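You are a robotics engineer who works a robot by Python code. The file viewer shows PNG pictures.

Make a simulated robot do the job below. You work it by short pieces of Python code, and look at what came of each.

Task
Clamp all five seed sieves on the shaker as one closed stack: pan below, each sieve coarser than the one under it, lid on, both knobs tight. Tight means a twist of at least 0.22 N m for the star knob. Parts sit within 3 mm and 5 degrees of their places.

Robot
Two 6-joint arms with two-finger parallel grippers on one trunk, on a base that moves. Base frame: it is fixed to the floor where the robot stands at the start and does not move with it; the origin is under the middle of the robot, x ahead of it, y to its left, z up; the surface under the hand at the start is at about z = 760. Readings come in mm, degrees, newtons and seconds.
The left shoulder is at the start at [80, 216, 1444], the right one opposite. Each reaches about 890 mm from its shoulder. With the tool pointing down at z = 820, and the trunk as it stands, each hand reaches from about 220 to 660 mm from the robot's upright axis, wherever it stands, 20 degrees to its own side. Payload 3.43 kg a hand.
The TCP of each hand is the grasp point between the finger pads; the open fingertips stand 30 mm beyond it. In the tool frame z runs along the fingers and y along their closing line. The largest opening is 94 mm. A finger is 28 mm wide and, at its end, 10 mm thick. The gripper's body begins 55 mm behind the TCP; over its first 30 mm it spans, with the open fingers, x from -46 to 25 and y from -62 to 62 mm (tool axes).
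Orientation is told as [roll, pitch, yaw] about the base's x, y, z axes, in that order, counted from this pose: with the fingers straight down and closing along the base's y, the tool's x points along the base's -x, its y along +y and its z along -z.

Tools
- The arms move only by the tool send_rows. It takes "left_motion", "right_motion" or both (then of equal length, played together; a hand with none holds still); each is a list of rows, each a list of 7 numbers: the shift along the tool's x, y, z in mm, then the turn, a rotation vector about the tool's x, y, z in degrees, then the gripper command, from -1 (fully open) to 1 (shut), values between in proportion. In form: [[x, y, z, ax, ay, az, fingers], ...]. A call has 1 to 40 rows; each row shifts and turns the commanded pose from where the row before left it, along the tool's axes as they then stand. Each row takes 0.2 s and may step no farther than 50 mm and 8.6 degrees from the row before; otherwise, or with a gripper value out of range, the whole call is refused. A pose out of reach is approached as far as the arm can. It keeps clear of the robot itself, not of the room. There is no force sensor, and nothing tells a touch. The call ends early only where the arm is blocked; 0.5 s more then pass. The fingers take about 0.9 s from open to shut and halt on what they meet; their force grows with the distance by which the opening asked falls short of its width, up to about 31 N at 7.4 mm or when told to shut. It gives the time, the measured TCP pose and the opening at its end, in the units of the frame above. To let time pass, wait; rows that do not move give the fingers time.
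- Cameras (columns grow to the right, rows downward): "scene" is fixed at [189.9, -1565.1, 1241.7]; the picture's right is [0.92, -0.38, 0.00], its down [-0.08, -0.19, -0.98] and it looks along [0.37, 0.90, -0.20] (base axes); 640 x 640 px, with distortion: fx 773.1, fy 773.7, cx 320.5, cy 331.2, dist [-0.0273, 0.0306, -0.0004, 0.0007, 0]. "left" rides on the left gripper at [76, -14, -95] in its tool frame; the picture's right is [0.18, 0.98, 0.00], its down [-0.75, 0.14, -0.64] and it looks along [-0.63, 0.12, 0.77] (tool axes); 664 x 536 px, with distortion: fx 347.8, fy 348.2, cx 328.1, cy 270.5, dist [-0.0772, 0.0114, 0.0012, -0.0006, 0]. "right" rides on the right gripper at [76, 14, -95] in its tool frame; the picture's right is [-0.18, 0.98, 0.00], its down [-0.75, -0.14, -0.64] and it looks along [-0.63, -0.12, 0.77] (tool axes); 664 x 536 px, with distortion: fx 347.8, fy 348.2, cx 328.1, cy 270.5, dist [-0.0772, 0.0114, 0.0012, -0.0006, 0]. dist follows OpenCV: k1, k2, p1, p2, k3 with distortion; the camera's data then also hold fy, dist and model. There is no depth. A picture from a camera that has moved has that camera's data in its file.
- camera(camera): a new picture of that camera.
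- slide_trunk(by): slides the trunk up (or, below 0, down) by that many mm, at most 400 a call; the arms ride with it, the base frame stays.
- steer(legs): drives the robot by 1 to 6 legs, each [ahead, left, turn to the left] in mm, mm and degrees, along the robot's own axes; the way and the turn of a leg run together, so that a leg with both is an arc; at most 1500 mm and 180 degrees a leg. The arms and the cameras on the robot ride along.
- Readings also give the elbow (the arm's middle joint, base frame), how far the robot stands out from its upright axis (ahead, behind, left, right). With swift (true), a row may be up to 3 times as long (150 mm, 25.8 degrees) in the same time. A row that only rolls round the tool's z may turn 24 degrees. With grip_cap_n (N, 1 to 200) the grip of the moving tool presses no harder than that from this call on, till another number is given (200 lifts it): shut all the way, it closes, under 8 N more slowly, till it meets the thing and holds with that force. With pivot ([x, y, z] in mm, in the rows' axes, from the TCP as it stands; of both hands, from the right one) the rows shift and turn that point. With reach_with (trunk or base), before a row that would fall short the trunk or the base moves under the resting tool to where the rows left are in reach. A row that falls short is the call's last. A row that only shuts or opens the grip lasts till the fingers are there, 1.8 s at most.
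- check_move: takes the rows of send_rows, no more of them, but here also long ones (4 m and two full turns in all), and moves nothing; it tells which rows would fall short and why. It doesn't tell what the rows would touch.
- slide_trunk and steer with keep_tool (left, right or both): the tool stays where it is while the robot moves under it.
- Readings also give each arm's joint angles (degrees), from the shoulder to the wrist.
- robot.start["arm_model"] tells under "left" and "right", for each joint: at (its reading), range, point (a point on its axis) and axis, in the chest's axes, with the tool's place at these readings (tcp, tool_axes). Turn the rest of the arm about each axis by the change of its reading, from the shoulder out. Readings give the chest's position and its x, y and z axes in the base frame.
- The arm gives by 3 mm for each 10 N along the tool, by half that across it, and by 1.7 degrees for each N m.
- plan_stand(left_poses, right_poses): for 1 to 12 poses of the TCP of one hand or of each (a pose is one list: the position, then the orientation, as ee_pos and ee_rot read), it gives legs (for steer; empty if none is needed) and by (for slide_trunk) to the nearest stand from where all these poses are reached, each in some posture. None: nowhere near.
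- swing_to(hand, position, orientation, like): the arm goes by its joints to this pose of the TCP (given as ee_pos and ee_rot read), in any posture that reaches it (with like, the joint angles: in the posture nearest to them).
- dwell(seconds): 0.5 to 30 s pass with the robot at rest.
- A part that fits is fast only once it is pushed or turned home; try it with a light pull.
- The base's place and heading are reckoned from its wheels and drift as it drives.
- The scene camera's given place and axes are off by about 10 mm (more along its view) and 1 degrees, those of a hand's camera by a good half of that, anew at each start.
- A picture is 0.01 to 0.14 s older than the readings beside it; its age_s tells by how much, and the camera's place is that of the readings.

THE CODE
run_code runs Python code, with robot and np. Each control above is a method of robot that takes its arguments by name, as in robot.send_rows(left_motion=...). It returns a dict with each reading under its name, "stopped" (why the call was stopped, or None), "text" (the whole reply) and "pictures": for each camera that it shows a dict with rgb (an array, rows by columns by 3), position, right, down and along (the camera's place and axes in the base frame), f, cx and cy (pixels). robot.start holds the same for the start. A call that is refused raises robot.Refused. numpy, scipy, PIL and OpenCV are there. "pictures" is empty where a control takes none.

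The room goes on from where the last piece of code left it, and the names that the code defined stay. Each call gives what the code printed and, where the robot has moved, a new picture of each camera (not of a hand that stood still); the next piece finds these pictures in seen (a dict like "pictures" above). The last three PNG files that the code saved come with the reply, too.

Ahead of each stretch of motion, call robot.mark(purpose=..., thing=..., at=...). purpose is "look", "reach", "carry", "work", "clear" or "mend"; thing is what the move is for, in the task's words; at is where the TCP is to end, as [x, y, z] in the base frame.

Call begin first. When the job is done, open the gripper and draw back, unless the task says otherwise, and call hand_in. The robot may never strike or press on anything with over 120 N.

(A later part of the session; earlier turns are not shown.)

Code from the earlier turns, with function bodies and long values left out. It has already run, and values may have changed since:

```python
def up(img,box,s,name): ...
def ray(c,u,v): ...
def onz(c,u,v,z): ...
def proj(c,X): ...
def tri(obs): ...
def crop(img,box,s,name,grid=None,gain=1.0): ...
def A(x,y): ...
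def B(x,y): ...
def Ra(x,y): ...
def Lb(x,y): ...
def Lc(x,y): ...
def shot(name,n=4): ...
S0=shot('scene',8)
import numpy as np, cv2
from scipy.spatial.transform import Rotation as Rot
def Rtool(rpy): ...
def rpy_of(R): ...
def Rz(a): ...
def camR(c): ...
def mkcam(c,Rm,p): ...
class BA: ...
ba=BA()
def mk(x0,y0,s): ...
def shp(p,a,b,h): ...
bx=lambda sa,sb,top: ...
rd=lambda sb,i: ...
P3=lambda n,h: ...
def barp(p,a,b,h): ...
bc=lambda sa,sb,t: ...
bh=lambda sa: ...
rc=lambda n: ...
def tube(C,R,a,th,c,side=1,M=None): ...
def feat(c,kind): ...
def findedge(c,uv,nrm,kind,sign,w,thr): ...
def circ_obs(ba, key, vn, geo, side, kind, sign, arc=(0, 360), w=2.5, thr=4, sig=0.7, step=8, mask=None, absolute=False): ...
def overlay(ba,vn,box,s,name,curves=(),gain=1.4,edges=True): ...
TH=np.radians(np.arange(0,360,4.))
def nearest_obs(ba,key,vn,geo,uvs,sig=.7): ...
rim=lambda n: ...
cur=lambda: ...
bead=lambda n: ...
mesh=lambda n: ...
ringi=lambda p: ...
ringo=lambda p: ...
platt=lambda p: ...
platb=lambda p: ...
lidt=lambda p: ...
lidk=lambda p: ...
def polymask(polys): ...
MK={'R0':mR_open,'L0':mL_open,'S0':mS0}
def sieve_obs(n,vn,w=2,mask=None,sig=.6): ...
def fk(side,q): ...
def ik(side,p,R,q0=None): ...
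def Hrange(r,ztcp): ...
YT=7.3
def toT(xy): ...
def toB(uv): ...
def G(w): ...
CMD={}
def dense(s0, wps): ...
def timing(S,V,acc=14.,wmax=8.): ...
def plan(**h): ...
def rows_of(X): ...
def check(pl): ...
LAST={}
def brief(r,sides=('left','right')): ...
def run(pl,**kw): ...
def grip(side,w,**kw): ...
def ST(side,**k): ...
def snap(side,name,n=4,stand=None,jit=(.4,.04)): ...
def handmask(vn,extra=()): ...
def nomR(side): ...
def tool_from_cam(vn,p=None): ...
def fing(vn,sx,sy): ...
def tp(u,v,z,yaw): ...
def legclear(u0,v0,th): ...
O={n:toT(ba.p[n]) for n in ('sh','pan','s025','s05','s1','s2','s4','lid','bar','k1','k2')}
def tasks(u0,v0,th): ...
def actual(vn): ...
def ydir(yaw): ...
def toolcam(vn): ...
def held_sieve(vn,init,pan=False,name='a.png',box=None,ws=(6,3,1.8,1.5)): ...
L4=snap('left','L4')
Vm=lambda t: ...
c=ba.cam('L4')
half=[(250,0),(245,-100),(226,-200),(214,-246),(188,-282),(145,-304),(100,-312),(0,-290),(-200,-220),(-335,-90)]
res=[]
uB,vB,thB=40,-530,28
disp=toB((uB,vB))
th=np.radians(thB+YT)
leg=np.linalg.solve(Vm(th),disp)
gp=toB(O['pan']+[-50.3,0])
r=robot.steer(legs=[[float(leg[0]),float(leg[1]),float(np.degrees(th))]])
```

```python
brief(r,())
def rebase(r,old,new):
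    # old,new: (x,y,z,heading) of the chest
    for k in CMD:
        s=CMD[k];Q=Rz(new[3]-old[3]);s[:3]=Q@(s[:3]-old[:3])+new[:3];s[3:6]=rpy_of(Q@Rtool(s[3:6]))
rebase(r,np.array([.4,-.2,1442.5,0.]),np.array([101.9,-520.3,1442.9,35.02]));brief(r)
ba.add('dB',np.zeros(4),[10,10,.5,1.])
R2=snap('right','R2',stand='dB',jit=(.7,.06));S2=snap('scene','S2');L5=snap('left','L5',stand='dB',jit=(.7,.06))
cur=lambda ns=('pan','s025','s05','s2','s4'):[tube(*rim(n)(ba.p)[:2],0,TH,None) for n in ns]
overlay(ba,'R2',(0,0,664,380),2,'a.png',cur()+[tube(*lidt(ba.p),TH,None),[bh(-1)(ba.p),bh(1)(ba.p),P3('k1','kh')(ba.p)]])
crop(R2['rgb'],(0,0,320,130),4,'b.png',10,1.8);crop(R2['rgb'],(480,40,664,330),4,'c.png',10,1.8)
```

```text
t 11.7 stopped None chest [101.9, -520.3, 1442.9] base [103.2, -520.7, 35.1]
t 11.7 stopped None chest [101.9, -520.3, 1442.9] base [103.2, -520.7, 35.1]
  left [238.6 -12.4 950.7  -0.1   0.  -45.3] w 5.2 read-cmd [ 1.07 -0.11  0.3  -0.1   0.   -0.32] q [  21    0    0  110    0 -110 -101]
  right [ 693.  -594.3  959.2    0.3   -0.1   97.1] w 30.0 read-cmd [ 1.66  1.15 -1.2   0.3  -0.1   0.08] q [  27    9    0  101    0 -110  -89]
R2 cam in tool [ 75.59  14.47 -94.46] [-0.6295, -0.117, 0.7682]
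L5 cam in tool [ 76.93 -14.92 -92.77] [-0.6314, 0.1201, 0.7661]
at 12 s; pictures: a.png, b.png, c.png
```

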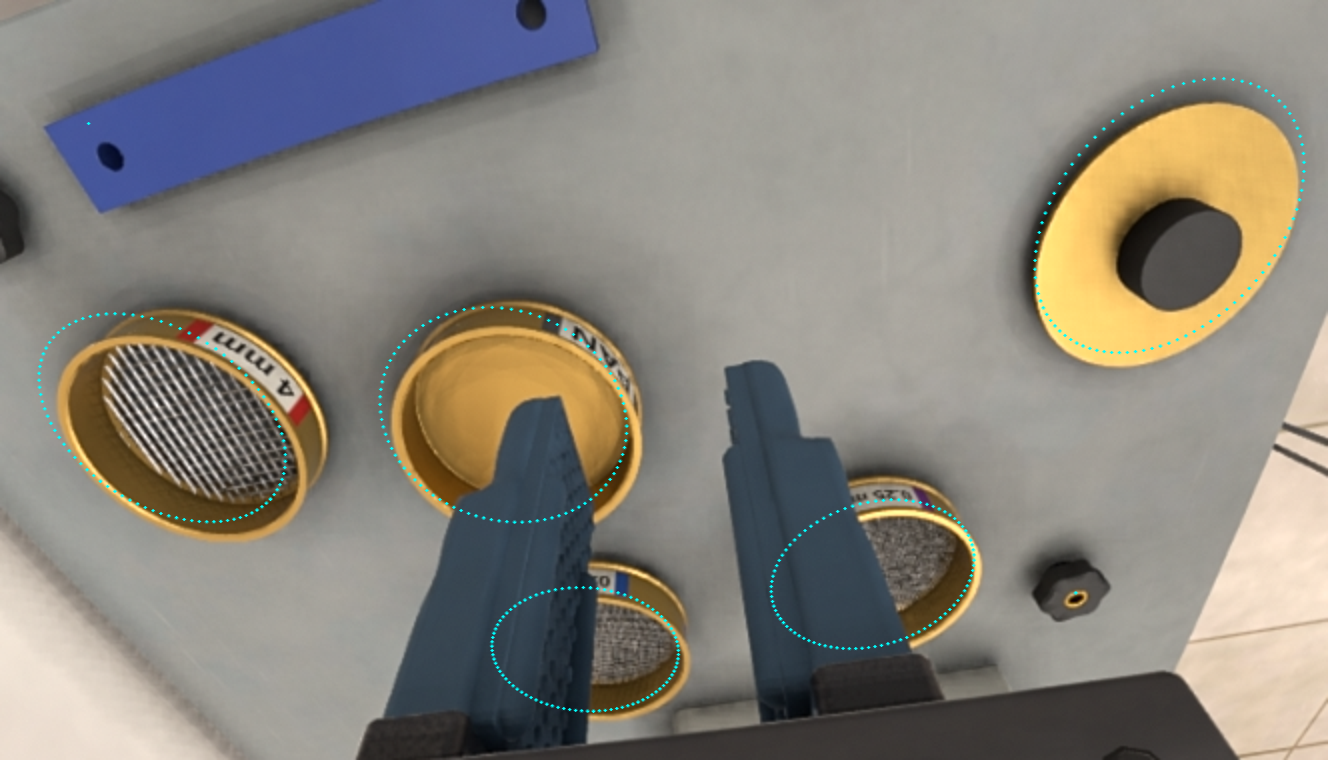

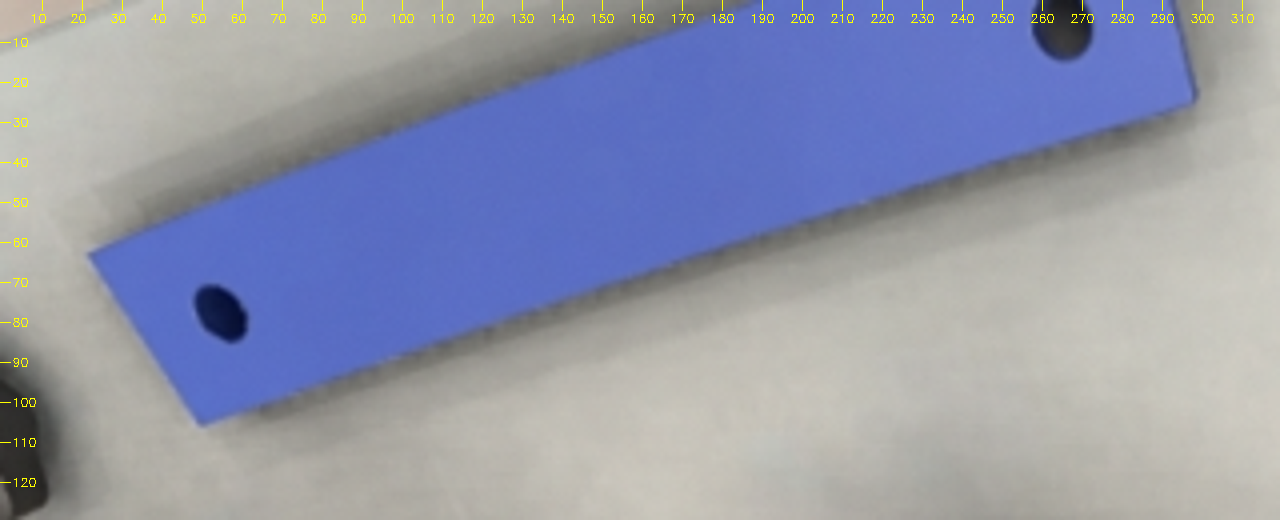

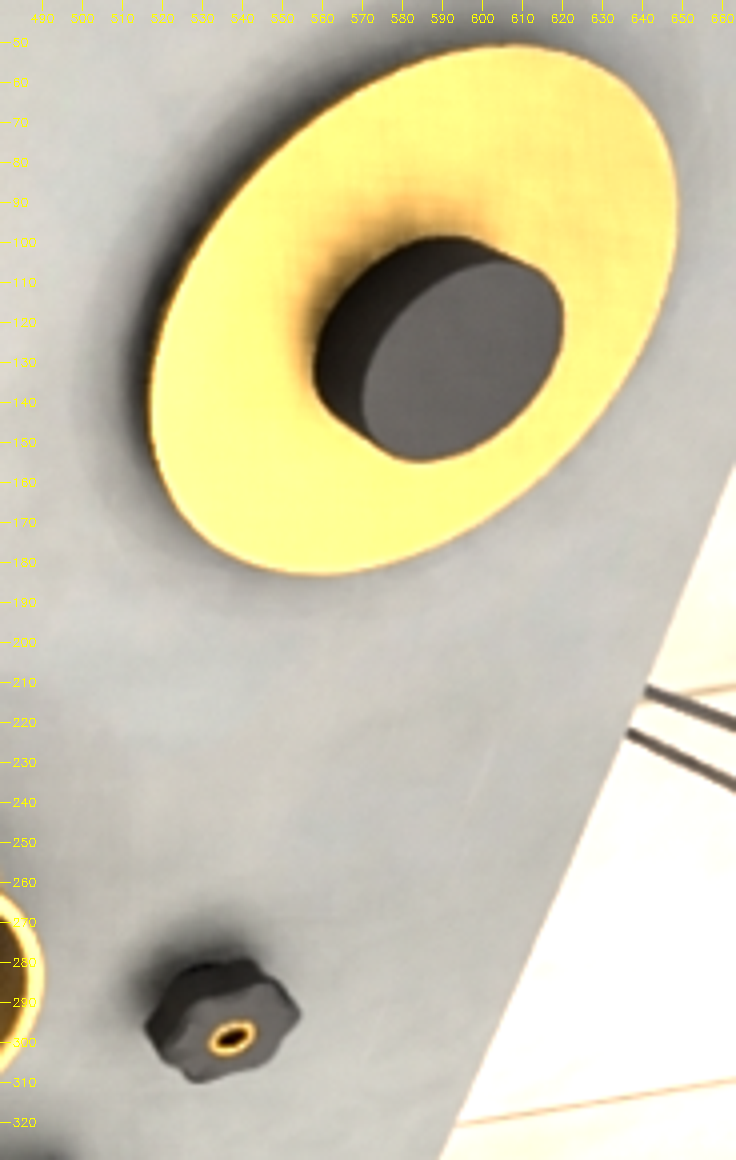

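```python
b_=mk(0,0,4);c_=mk(480,40,4)
ba.pt('bh2R2','R2',bh(1),b_(221,313),.4);ba.pt('bh1R2','R2',bh(-1),b_(1062,27),.6)
ba.pt('barR2a','R2',bc(1,-1,1),b_(88,255),.5);ba.pt('barR2b','R2',bc(1,1,1),b_(201,427),.5);ba.pt('barR2c','R2',bc(-1,1,1),b_(1194,103),.5)
ba.pt('k1R2','R2',P3('k1','kh'),c_(232,1038),.4)
ba.pt('k1R1','R1',P3('k1','kh'),mk(0,0,3)(908,435),.4)
ba.solve(free=['dB']);print(ba.p['dB'])
MK['R2']=handmask('R2');MK['L2']=handmask('L2')
for w in (3,1.8):
    for n in('s025','s05','pan','s4'): sieve_obs(n,'R2',w)
    sieve_obs('s1','L2',w+1)
    circ_obs(ba,'lidtR2','R2',lidt,1,'G',-1,(-100,100),w,10,.6,mask=MK['R2'])
    circ_obs(ba,'lidkR2','R2',lidk,1,'G',1,(-80,80),w,10,.6,mask=MK['R2'])
    ba.solve()
ba.report([k for k in ba.obs if ba.obs[k][1] in('R2','L2')]);ba.show(['camS','camR','camL','dB','j_R0','j_R1','j_R2','j_L0','j_L1','j_L2','zt','sv','bead','sh','pan','s025','s05','s4','bar','bard','rod','ring','plat','kh','lidh','lidd','fw'])
overlay(ba,'R2',(0,0,664,380),2,'a.png')
```

```text
[ 6.74 -8.93  0.34 -0.55]
bh2R2 [0.2 0.2]
bh1R2 [-0.1 -0.4]
barR2a [-0.1 -0.2]
barR2b [-0.  -0.1]
barR2c [-0.2  0. ]
k1R2 [0.1 0.1]
s025_R2_ro n=6 mean 0.03 med|.| 0.03
s025_R2_ri n=4 mean -0.45 med|.| 0.43
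s025_R2_bo n=6 mean -0.17 med|.| 0.19
s025_R2_rn n=4 mean 0.13 med|.| 0.11
s05_R2_ro n=10 mean -0.02 med|.| 0.05
s05_R2_ri n=8 mean 0.11 med|.| 0.15
s05_R2_bo n=9 mean -0.00 med|.| 0.09
s05_R2_rn n=7 mean 0.23 med|.| 0.20
pan_R2_ro n=9 mean -0.21 med|.| 0.20
pan_R2_ri n=6 mean 0.34 med|.| 0.39
pan_R2_bo n=18 mean -0.15 med|.| 0.15
s4_R2_ro n=22 mean 0.03 med|.| 0.11
s4_R2_ri n=20 mean 0.09 med|.| 0.11
s4_R2_bo n=18 mean 0.12 med|.| 0.16
s4_R2_rn n=15 mean 0.02 med|.| 0.01
s1_L2_ro n=12 mean 0.23 med|.| 0.31
s1_L2_ri n=10 mean -0.33 med|.| 0.45
s1_L2_bo n=18 mean 0.39 med|.| 0.40
s1_L2_rn n=12 mean -0.29 med|.| 0.44
lidtR2 n=25 mean -0.02 med|.| 0.08
lidkR2 n=20 mean 0.09 med|.| 0.11
camS [6.2, 1.81, 11.15, -0.46, 0.95, -0.69] +- [1.6, 1.2, 2.3, 0.0, 0.1, 0.0]
camR [-0.62, -1.49, 7.37, -0.29, 0.41, 0.24] +- [0.3, 0.4, 0.6, 0.1, 0.1, 0.1]
camL [-1.77, -2.74, -1.08, -0.96, -0.22, 0.32] +- [0.3, 0.4, 0.7, 0.1, 0.1, 0.1]
dB [6.05, -9.05, 0.23, -0.45] +- [1.1, 1.1, 0.4, 0.1]
j_R0 [-0.47, 0.03, -1.03, -0.01, -0.0, -0.0] +- [0.5, 0.6, 0.5, 0.1, 0.1, 0.0]
j_R1 [0.62, -0.44, 0.11, 0.01, 0.03, -0.01] +- [0.4, 0.5, 0.5, 0.1, 0.1, 0.1]
j_R2 [0.03, -0.04, 0.46, 0.0, -0.02, -0.0] +- [0.7, 0.7, 0.5, 0.1, 0.1, 0.1]
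j_L0 [-0.27, 0.64, 0.4, 0.04, -0.03, 0.01] +- [0.5, 0.5, 0.5, 0.1, 0.1, 0.1]
j_L1 [0.13, 0.21, 0.08, -0.01, -0.02, 0.0] +- [0.5, 0.5, 0.4, 0.1, 0.1, 0.1]
j_L2 [-0.09, -0.42, 0.08, 0.01, 0.04, -0.01] +- [0.5, 0.5, 0.4, 0.1, 0.1, 0.1]
zt [758.99] +- [0.8]
sv [51.11, 1.82, 34.75] +- [0.1, 0.0, 0.4]
bead [50.64, 2.22, 8.69] +- [0.4, 0.4, 0.5]
sh [579.4, -182.18, 7.3] +- [0.5, 0.5, 0.2]
pan [758.27, -522.76] +- [0.7, 0.8]
s025 [591.71, -421.77] +- [0.5, 0.5]
s05 [742.89, -377.08] +- [0.7, 0.6]
s4 [905.03, -533.39] +- [0.9, 0.9]
bar [809.92, -659.3, 9.47] +- [0.8, 1.0, 0.1]
bard [99.52, 15.8, 13.2] +- [0.3, 0.2, 0.5]
rod [81.89, 77.53, 273.38, 303.25] +- [0.3, 1.1, 1.1, 1.1]
ring [48.77, 57.91, 83.0] +- [0.2, 0.2, 0.5]
plat [99.32, 73.4, 59.37] +- [0.3, 0.6, 0.5]
kh [21.01] +- [0.6]
lidh [27.98] +- [0.5]
lidd [52.99, 10.43, 19.7] +- [0.2, 0.5, 0.2]
fw [13.54, 29.84, 47.17] +- [0.1, 0.5, 0.2]
at 12 s; pictures: a.png
```

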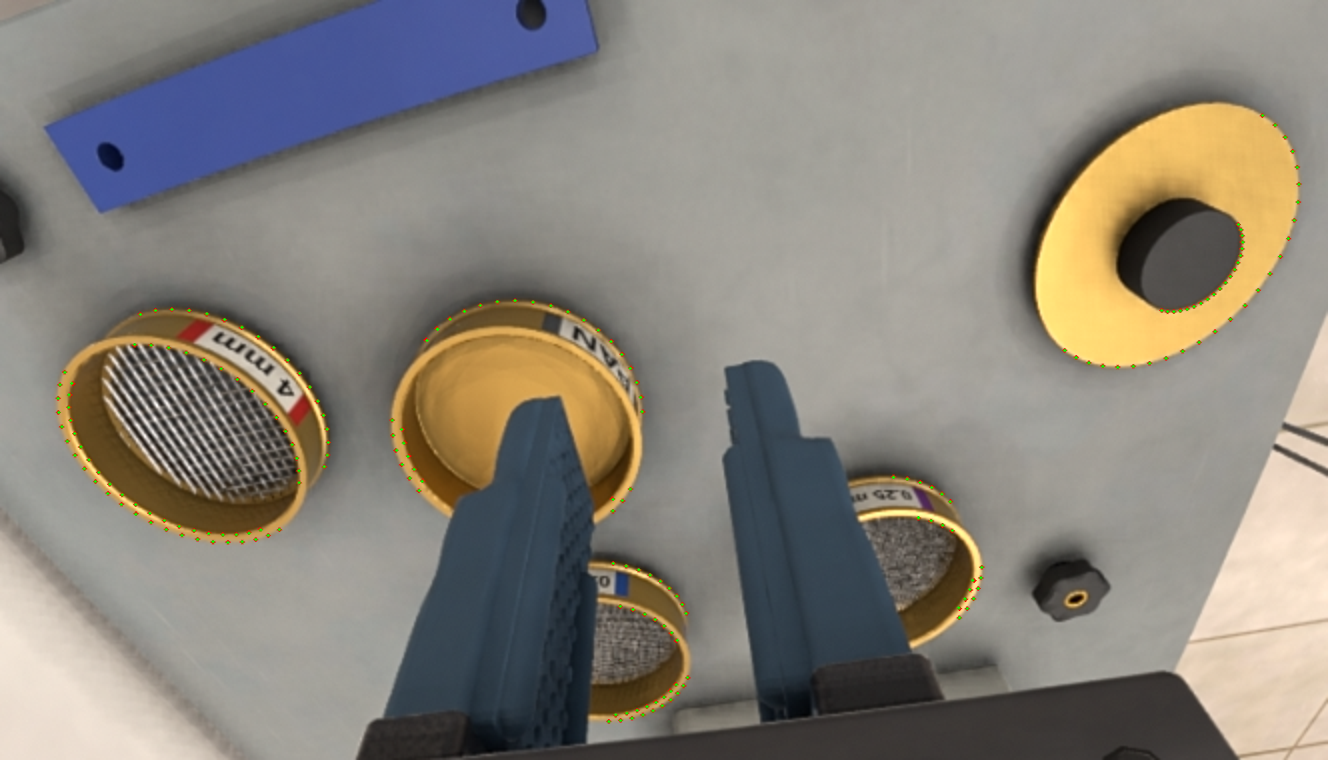

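```python
STAND='dB'
def tocmd(side,vn,pose,w):
    # commanded state that brings the true tool to this world pose, given what view vn showed
    a=actual(vn);c0=ba.views[vn]['cmd'];Q=Rz(-ba.p[STAND][3])
    p=c0[:3]+Q@(np.array(pose[:3])-a[:3])
    Rn=Q@Rtool(pose[3:6])@Rtool(a[3:6]).T@Q.T@Rtool(c0[3:6])
    e=rpy_of(Rn);e[2]+=360*np.round((pose[5]-e[2])/360)
    return np.r_[p,e,w]
def o_xyz(P_):
    d=ba.p[STAND];c0=np.array([600,-200,0.]);return [float(x) for x in Rz(-d[3])@(np.array(P_[:3])-c0-d[:3])+c0]
YR=97.3;zt=ba.p['zt'][0]
g=ba.p['pan']+50.3*ydir(YR)
tg=tocmd('right','R2',np.r_[g,zt+47.5,0,0,YR],30);print(tg)
up_=tg.copy();up_[2]+=70
pl=plan(right=[(up_,40,40),(tg,0,20)]);check(pl);print(pl['right'].round(0))
robot.mark(purpose='reach',thing='pan',at=[float(x) for x in tg[:3]])
r=run(pl)
R3=snap('right','R3',stand='dB',jit=(.7,.06))
h=held_sieve('R3',[0,-50.3,12.7,0,0],pan=True)
```

```text
[ 703.51 -520.61  807.38   -0.35    0.01   97.66   30.  ]
rows {'right': 9} every row is in reach
[[ 691. -595.  960.    0.    0.   97.   30.]
 [ 692. -592.  956.   -0.    0.   97.   30.]
 [ 694. -580.  944.   -0.    0.   97.   30.]
 [ 697. -561.  923.   -0.    0.   97.   30.]
 [ 701. -539.  896.   -0.    0.   98.   30.]
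 [ 703. -526.  870.   -0.    0.   98.   30.]
 [ 703. -521.  848.   -0.    0.   98.   30.]
 [ 704. -521.  829.   -0.    0.   98.   30.]
 [ 704. -521.  813.   -0.    0.   98.   30.]
 [ 704. -521.  807.   -0.    0.   98.   30.]]
t 13.9 stopped None chest [101.5, -518.8, 1443.9] base [103.0, -520.4, 35.1]
  right [ 703.7 -517.9  807.7    0.     0.2   97.6] w 30.0 read-cmd [ 0.19  2.71  0.32  0.35  0.19 -0.06] q [ 17  15   0  66   0 -80 -80]
R3 cam in tool [ 76.68  13.01 -94.03] [-0.633, -0.1167, 0.7653]
R3 held rim centre (tool), tilt x,y [  1.86 -50.28  14.4    0.06  -0.39] +- [0.05 0.07 0.1  0.13 0.13] [('ro', 29, 0.31), ('ri', 18, 0.32), ('bo', 20, 0.64), ('rn', 23, 0.52)]
at 14 s; pictures: scene, right, a.png
```

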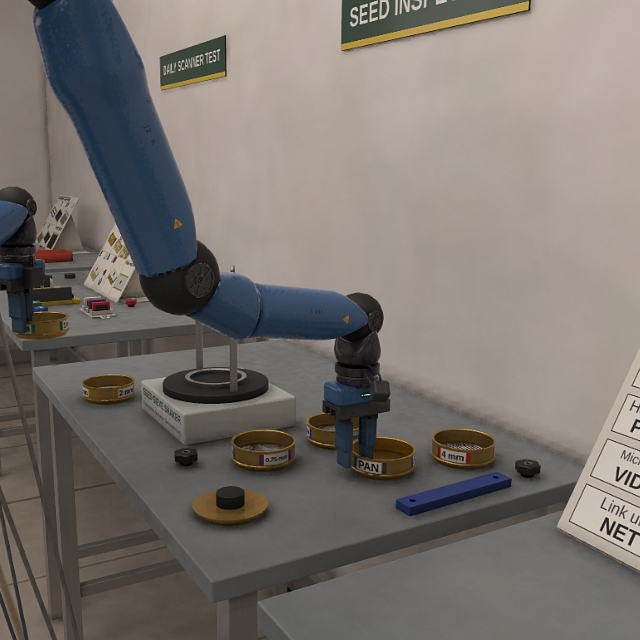

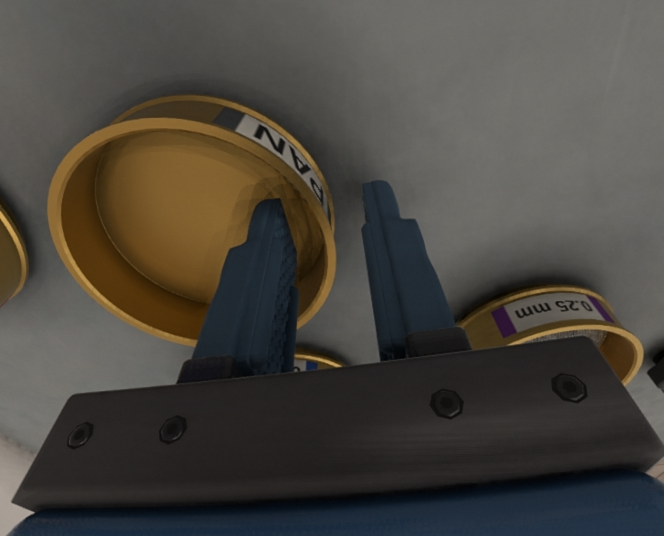

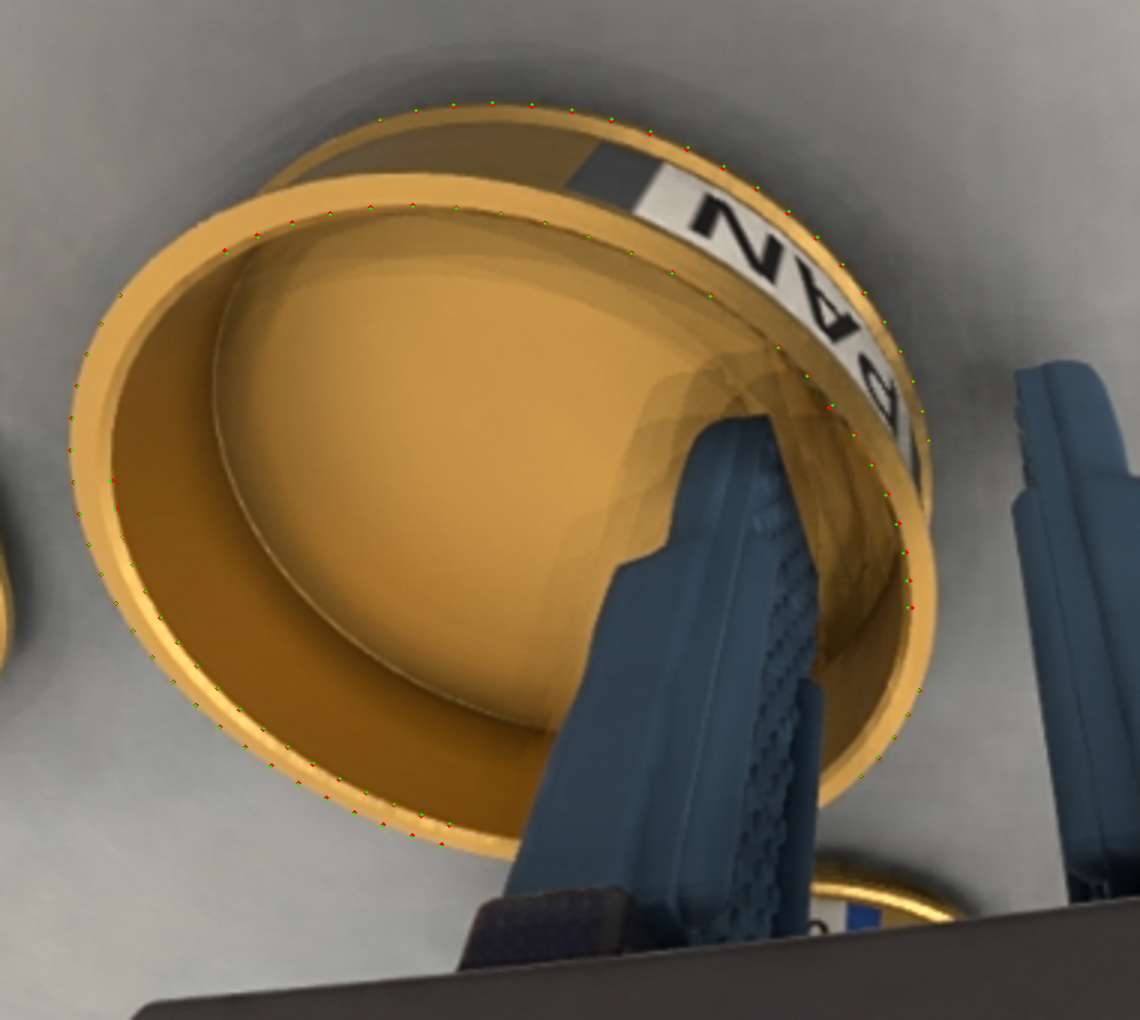

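```python
MK['R3']=handmask('R3')
for w in (4,1.8):
    for n in('pan','s025'): sieve_obs(n,'R3',w)
    ba.solve(free=['j_R3','dB'] if w>2 else None)
ba.show(['camR','dB','j_R2','j_R3','zt','sv','bead'])
r=grip('right',0)
def fronts(n,yaw,sg): return ba.p['sh'][:2]+sg*50.3*ydir(yaw)
robot.mark(purpose='carry',thing='pan',at=o_xyz(np.r_[fronts('pan',YR,1),zt+76+47.5]))
z0=r['chest position'][2]
r=robot.slide_trunk(by=48);dz=r['chest position'][2]-z0
for k in CMD: CMD[k][2]+=48
brief(r);print(dz,r['trunk travel left (down, up)'])
R4=snap('right','R4',stand='dB',jit=(.7,.06));hp=held_sieve('R4',h,pan=True)
```

```text
camR [-0.59, -1.43, 7.31, -0.27, 0.4, 0.24] +- [0.2, 0.4, 0.6, 0.1, 0.1, 0.1]
dB [6.17, -8.7, 0.37, -0.49] +- [0.9, 0.9, 0.4, 0.1]
j_R2 [0.15, -0.31, 0.31, -0.01, -0.03, 0.03] +- [0.5, 0.5, 0.4, 0.1, 0.0, 0.1]
j_R3 [-0.12, 0.27, 0.42, -0.0, 0.01, -0.03] +- [0.5, 0.5, 0.4, 0.1, 0.0, 0.1]
zt [758.94] +- [0.7]
sv [51.14, 1.81, 34.69] +- [0.1, 0.0, 0.4]
bead [50.61, 2.29, 8.74] +- [0.4, 0.4, 0.5]
t 14.6 stopped None chest [101.6, -518.8, 1443.9] base [103.0, -520.4, 35.1]
  right [ 703.9 -517.7  807.4   -0.2    0.2   97.6] w 4.9 read-cmd [ 0.39  2.91  0.02  0.15  0.19 -0.06] q [ 17  15   0  66   0 -80 -80]
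t 15.8 stopped None chest [101.8, -518.9, 1490.4] base [103.0, -520.4, 35.1]
  left [238.1  -9.5 996.8  -0.2  -0.1 -45.3] w 5.2 read-cmd [ 0.57  2.79 -1.6  -0.2  -0.1  -0.32] q [  21    0    0  110    0 -110 -101]
  right [ 703.6 -518.1  854.5    0.     0.1   97.7] w 4.9 read-cmd [ 0.09  2.51 -0.88  0.35  0.09  0.04] q [ 17  15   0  66   0 -80 -80]
46.5 [-823.0, 17.0]
R4 cam in tool [ 74.97  13.95 -96.07] [-0.6316, -0.1181, 0.7663]
R4 held rim centre (tool), tilt x,y [  0.97 -51.26  16.9    1.99  -4.55] +- [0.18 0.23 0.29 0.29 0.28] [('ro', 23, 0.51), ('ri', 20, 0.38), ('bo', 3, 0.55), ('rn', 4, 0.4)]
at 16 s; pictures: scene, right, left, a.png
```

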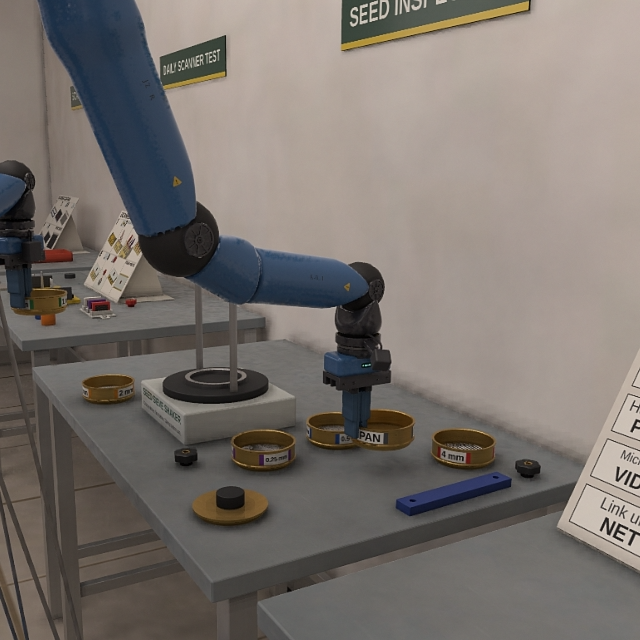

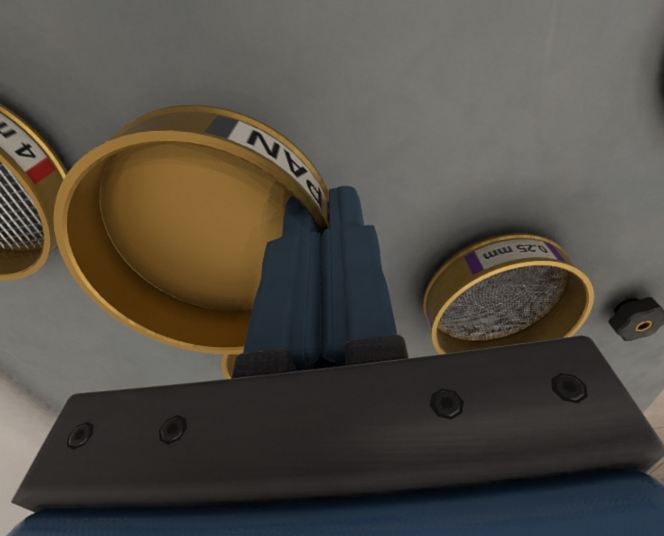

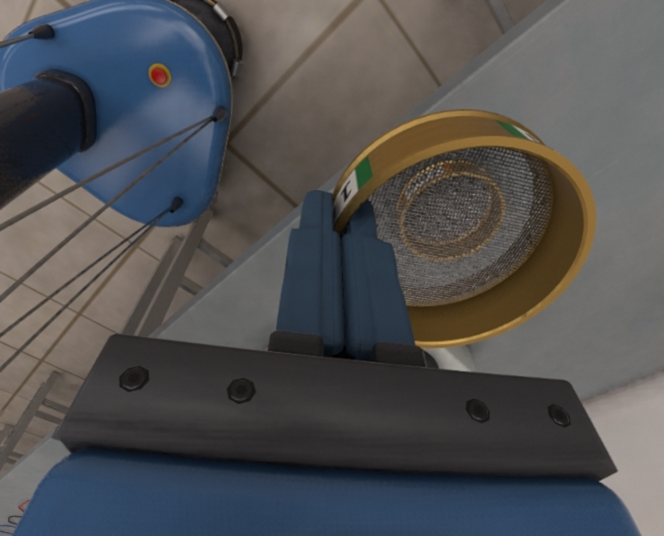

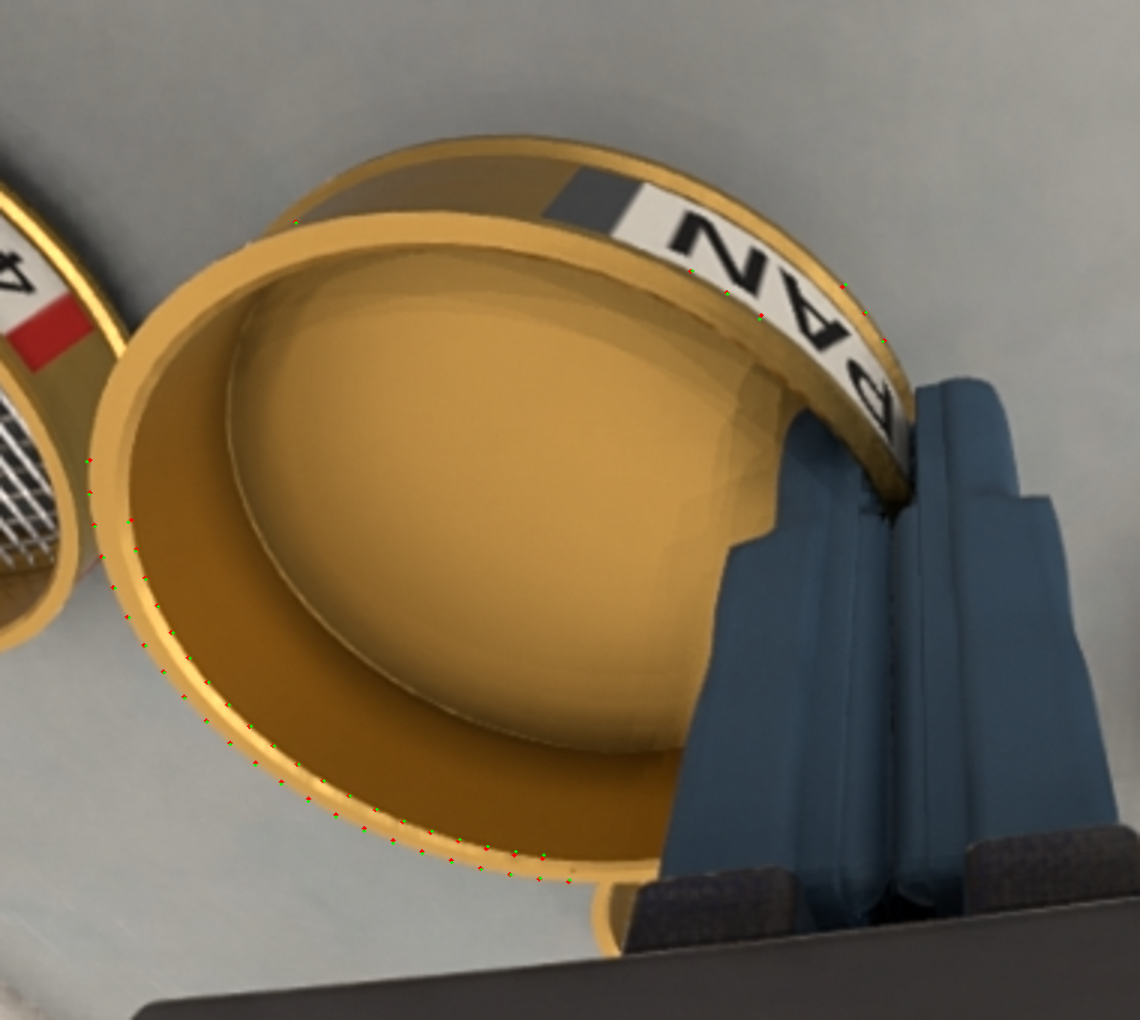

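```python
hp=held_sieve('R4',[-1.5,-50.3,14.5,0,0],pan=True,ws=(8,5,3,1.8,1.5))
```

```text
R4 held rim centre (tool), tilt x,y [ -1.88 -50.67  14.52   0.18  -0.47] +- [0.06 0.12 0.17 0.16 0.12] [('ro', 28, 0.29), ('ri', 22, 0.51), ('bo', 17, 0.31), ('rn', 15, 0.2)]
at 16 s; pictures: a.png
```

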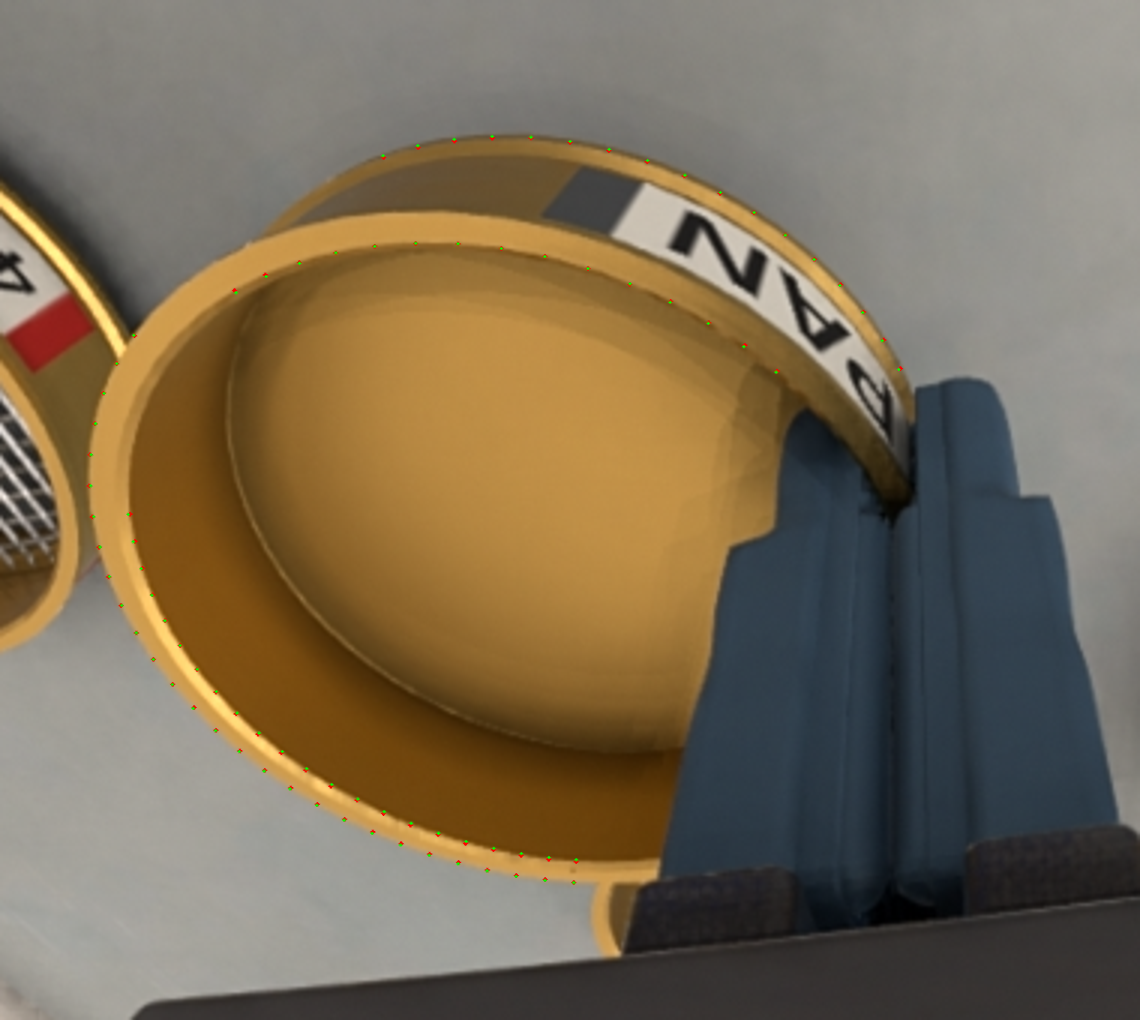

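```python
src4=r'''
def boxpts(x0,x1,y0,y1,z0,z1,st=8):
    g=np.meshgrid(*[np.linspace(a,b,max(2,int(abs(b-a)/st)+1)) for a,b in((x0,x1),(y0,y1),(z0,z1))]);return np.c_[[a.ravel() for a in g]].T
def wpose(side,vn,s):
    a=actual(vn);c0=ba.views[vn]['cmd'];Q=Rz(ba.p[STAND][3]);return a[:3]+Q@(s[:3]-c0[:3]),Q@Rtool(s[3:6])
def chestT():
    return np.array(LAST['chest position']),np.array(LAST['chest axes']).T
def clearance(side,vn,X,held=None,extra=None,q0=None,verbose=True):
    sg=1 if side=='right' else -1
    parts={'body':np.r_[boxpts(-46,25,-62,62,-85,-55),boxpts(-46,25,-52,52,-112,-85),boxpts(-38,38,-38,38,-200,-112)],
           'cam':np.r_[boxpts(62,104,sg*14-22,sg*14+22,-125,-82),boxpts(25,90,sg*14-15,sg*14+15,-135,-105)]}
    if held is not None: parts['held']=held
    rods=[shp(ba.p,0,s_*ba.p['rod'][0],ba.p['rod'][3]) for s_ in(-1,1)];out={};q=np.array(LAST[side+'_joint angles']) if q0 is None else q0;qs=[]
    Xs=np.array([a+(b-a)*t for a,b in zip(X[:-1],X[1:]) for t in(0,.5)]+[X[-1]])
    cp,cR_=chestT();d=ba.p[STAND];c0=np.array([600,-200,0.])
    for s in Xs:
        p,R=wpose(side,vn,s);w=max(s[6],5)
        parts['fing']=np.r_[boxpts(-14,14,-w/2-10,w/2+10,5,30),boxpts(-14,14,-w/2-18,w/2+18,-55,5)]
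        q,e=ik(side,cR_.T@(s[:3]-cp),cR_.T@Rtool(s[3:6]),q);qs.append(np.r_[q,e]);pts=fk(side,q)[2]@cR_.T+cp;pts=(pts-c0)@Rz(d[3]).T+c0+d[:3]
        W={k:p+v@R.T for k,v in parts.items()};W['fore']=pts[3]+np.linspace(0,1,30)[:,None]*(pts[5]-pts[3])
        for k,v in W.items():
            for rd_ in rods:
                dd=np.hypot(np.linalg.norm(v[:,:2]-rd_[:2],axis=1),np.maximum(v[:,2]-rd_[2],0)).min()-6-(52 if k=='fore' else 0)
                out[k]=min(out.get(k,1e9),round(float(dd)))
    qs=np.array(qs)
    if verbose: print('rod clearance',out,'q min',qs.min(0).round(0),'max',qs.max(0).round(0))
    return out
def sievepts(h): return np.concatenate([np.c_[h[0]+53*np.cos(TH),h[1]+53*np.sin(TH),0*TH+h[2]+z] for z in(0,34)])
def pose_for(h,centre,yaw,level=True):
    # tool pose that puts the held rim centre at centre (world), level
    R=Rtool([0,0,yaw])
    if level: R=R@Rot.from_rotvec(np.radians([h[3],h[4],0])).as_matrix().T
    e=rpy_of(R);e[2]+=360*np.round((yaw-e[2])/360)
    return np.r_[np.array(centre)-R@h[:3],e]
def W3(u,v,z): return np.r_[toB((u,v)),z]
'''
exec(src4)
MK['R4']=handmask('R4',[proj(toolcam('R4'),sievepts(hp)[:90]*[1,1,1])])
for w in (3,1.8):
    sieve_obs('s025','R4',w);ba.solve(free=['j_R4'])
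zt=ba.p['zt'][0];hr=ba.p['sv'][2];us,vs=toT(ba.p['sh'])
zring=zt+83
def wp(side,vn,h,c,yaw,w=0,level=True): return tocmd(side,vn,pose_for(h,c,yaw,level),w)
pl=plan(right=[(wp('right','R4',hp,W3(425,-375,zring+25+hr),YR),90,45),(wp('right','R4',hp,W3(450,vs-2,zring+22+hr),YR),45,35),(wp('right','R4',hp,W3(us,vs,zring+14+hr),YR),0,25)])
check(pl);clearance('right','R4',pl['right'],sievepts(hp));print(pl['right'].round(0)[:,:3].tolist())
```

```text
rows {'right': 18} every row is in reach
rod clearance {'body': 31, 'cam': 37, 'held': 23, 'fing': 67, 'fore': 46} q min [-38.  -3.   0.  52.  -0. -95. -80.   0.] max [ 18.  30.   0.  96.  -0. -80. -25.   0.]
[[704.0, -521.0, 855.0], [698.0, -517.0, 856.0], [683.0, -506.0, 860.0], [657.0, -489.0, 865.0], [623.0, -465.0, 872.0], [588.0, -441.0, 880.0], [553.0, -417.0, 887.0], [518.0, -394.0, 894.0], [483.0, -370.0, 902.0], [452.0, -343.0, 908.0], [429.0, -312.0, 913.0], [418.0, -278.0, 915.0], [419.0, -244.0, 914.0], [429.0, -215.0, 913.0], [450.0, -199.0, 911.0], [474.0, -193.0, 909.0], [497.0, -189.0, 907.0], [516.0, -186.0, 906.0], [522.0, -185.0, 905.0]]
at 16 s; pictures: scene
```

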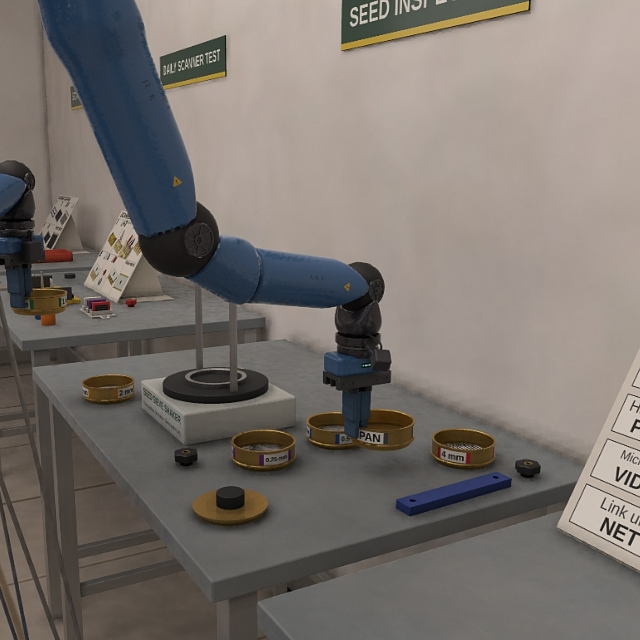

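```python
r=run(pl)
R5=snap('right','R5',stand='dB',jit=(.9,.08));S5=snap('scene','S5')
hp=held_sieve('R5',hp,pan=True,name=None)
overlay(ba,'R5',(0,0,664,400),2,'a.png',[tube(*f(ba.p),TH,None) for f in(ringi,ringo,platt)]+[[rd(-1,1)(ba.p),rd(1,1)(ba.p)]],gain=1.8)
```

```text
t 19.8 stopped None chest [101.3, -519.0, 1490.4] base [103.0, -520.4, 35.1]
  right [ 522.  -182.7  906.8    0.1    0.5   98. ] w 4.9 read-cmd [-0.39  2.69  1.61  0.3   0.08  0.16] q [-29  30   0  51   0 -82 -34]
R5 cam in tool [ 76.57  13.84 -95.21] [-0.6304, -0.1187, 0.7672]
R5 held rim centre (tool), tilt x,y [ -1.93 -50.77  14.7    0.09  -0.52] +- [0.06 0.12 0.17 0.16 0.12] [('ro', 28, 0.31), ('ri', 22, 0.54), ('bo', 17, 0.39), ('rn', 15, 0.13)]
at 20 s; pictures: scene, right, a.png
```

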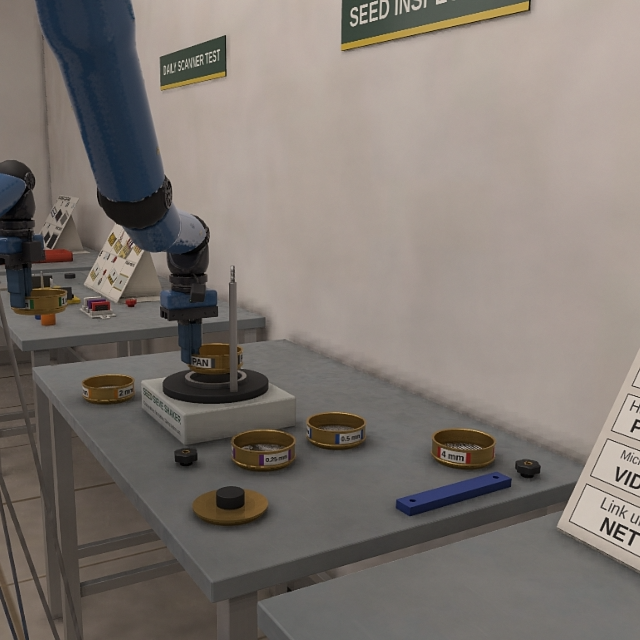

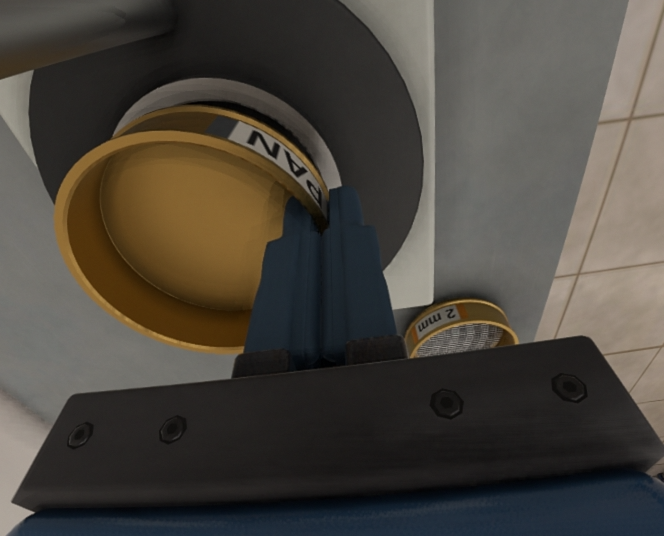

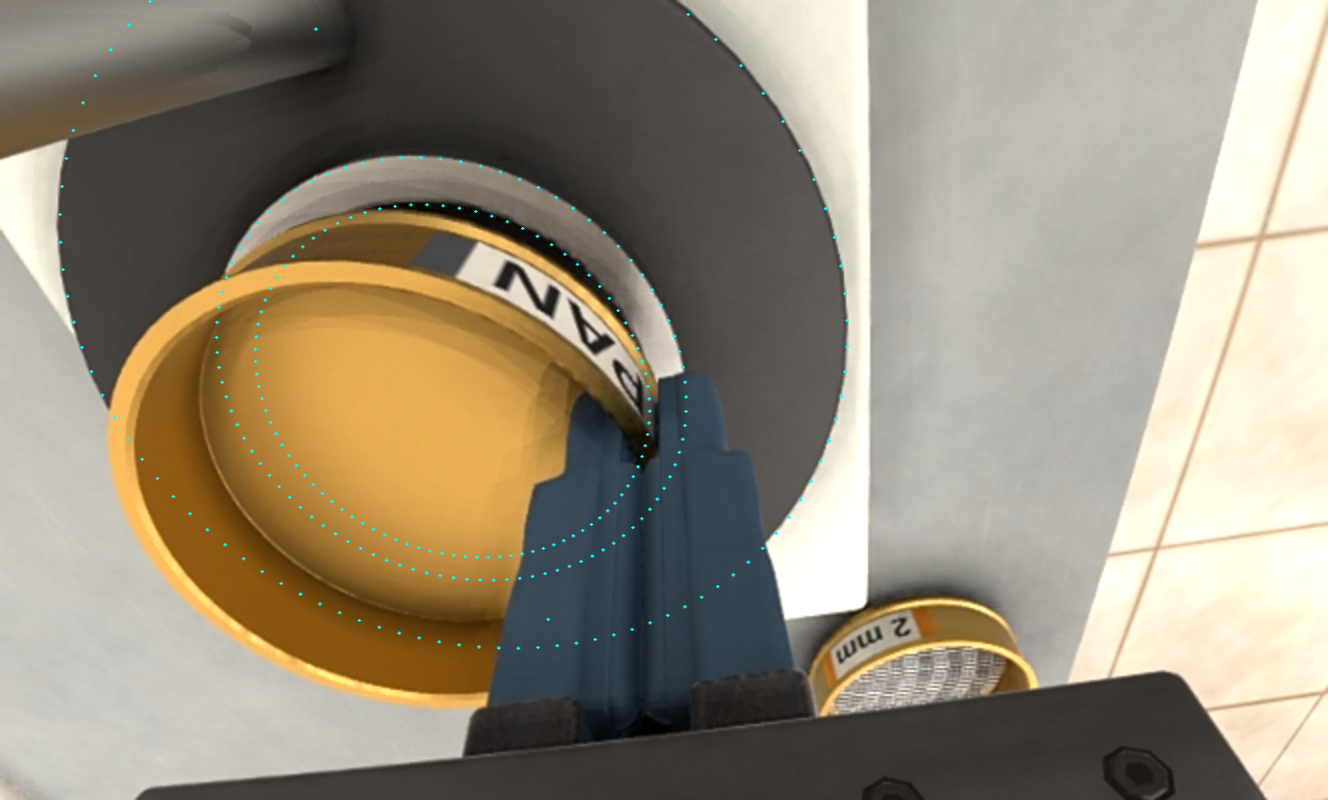

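```python
def heldmask(vn,h,extra=()):
    return handmask(vn,[cv2.convexHull(proj(toolcam(vn),np.r_[sievepts(h)[:90],sievepts(h)[:90]+[0,0,27]]).astype(np.float32))[:,0]]+list(extra))
def shaker_obs(vn,w,ring=True):
    m=MK[vn]
    if ring:
        circ_obs(ba,'ringi'+vn,vn,ringi,1,'L',1,(0,360),w,15,.5,5,mask=m)
        circ_obs(ba,'ringo'+vn,vn,ringo,1,'L',-1,(0,360),w,15,.5,5,mask=m)
    circ_obs(ba,'platt'+vn,vn,platt,1,'L',1,(0,360),w,20,.6,6,mask=m)
MK['R5']=heldmask('R5',hp,[[(0,0),(180,0),(180,35),(0,82)]])
for w in(3,1.8):
    shaker_obs('R5',w);sieve_obs('s2','R5',w);ba.solve(free=['j_R5'] if w>2 else None)
ba.report([k for k in ba.obs if ba.obs[k][1]=='R5']);ba.show(['camR','dB','j_R5','sh','zt','ring','plat','sv'])
def heldworld(vn,h):
    Rt,pt=tool_from_cam(vn);n=Rt@Rot.from_rotvec(np.radians([h[3],h[4],0])).as_matrix()@[0,0,-1];c=pt+Rt@h[:3]
    return c,n,c-n*ba.p['sv'][2]
c,n,b=heldworld('R5',hp);print('rim',c,'tilt',np.degrees(n[:2]),'bottom',b,'target',ba.p['sh'][:2],ba.p['zt']+ba.p['ring'][2])
overlay(ba,'R5',(0,0,540,380),2.4,'a.png',gain=1.8)
M_=Rot.from_rotvec(np.cross([0,0,1],n)).as_matrix()
overlay(ba,'S5',(175,330,255,392),14,'b.png',[tube(c,ba.p['sv'][0],0,TH,None,1,M_),tube(b,48,0,TH,None,1,M_)],gain=1.8)
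```

```text
ringiR5 n=8 mean -0.25 med|.| 0.21
ringoR5 n=25 mean 0.04 med|.| 0.11
plattR5 n=20 mean -0.05 med|.| 0.12
s2_R5_bo n=13 mean -0.14 med|.| 0.21
s2_R5_rn n=12 mean -0.03 med|.| 0.16
camR [-0.63, -1.46, 7.37, -0.27, 0.42, 0.21] +- [0.2, 0.4, 0.6, 0.1, 0.1, 0.1]
dB [6.06, -8.59, 0.26, -0.46] +- [0.7, 0.8, 0.4, 0.1]
j_R5 [0.02, 0.23, 0.03, 0.05, 0.02, 0.05] +- [0.6, 0.6, 0.4, 0.1, 0.1, 0.1]
sh [579.24, -182.16, 7.3] +- [0.4, 0.5, 0.2]
zt [759.11] +- [0.7]
ring [48.88, 57.81, 82.94] +- [0.1, 0.1, 0.5]
plat [99.45, 73.13, 59.47] +- [0.2, 0.5, 0.5]
sv [51.11, 1.8, 34.69] +- [0.1, 0.0, 0.4]
rim [ 578.69 -182.45  892.82] tilt [ 0.04 -0.06] bottom [ 578.66 -182.41  858.13] target [ 579.24 -182.16] [842.05]
at 20 s; pictures: a.png, b.png
```

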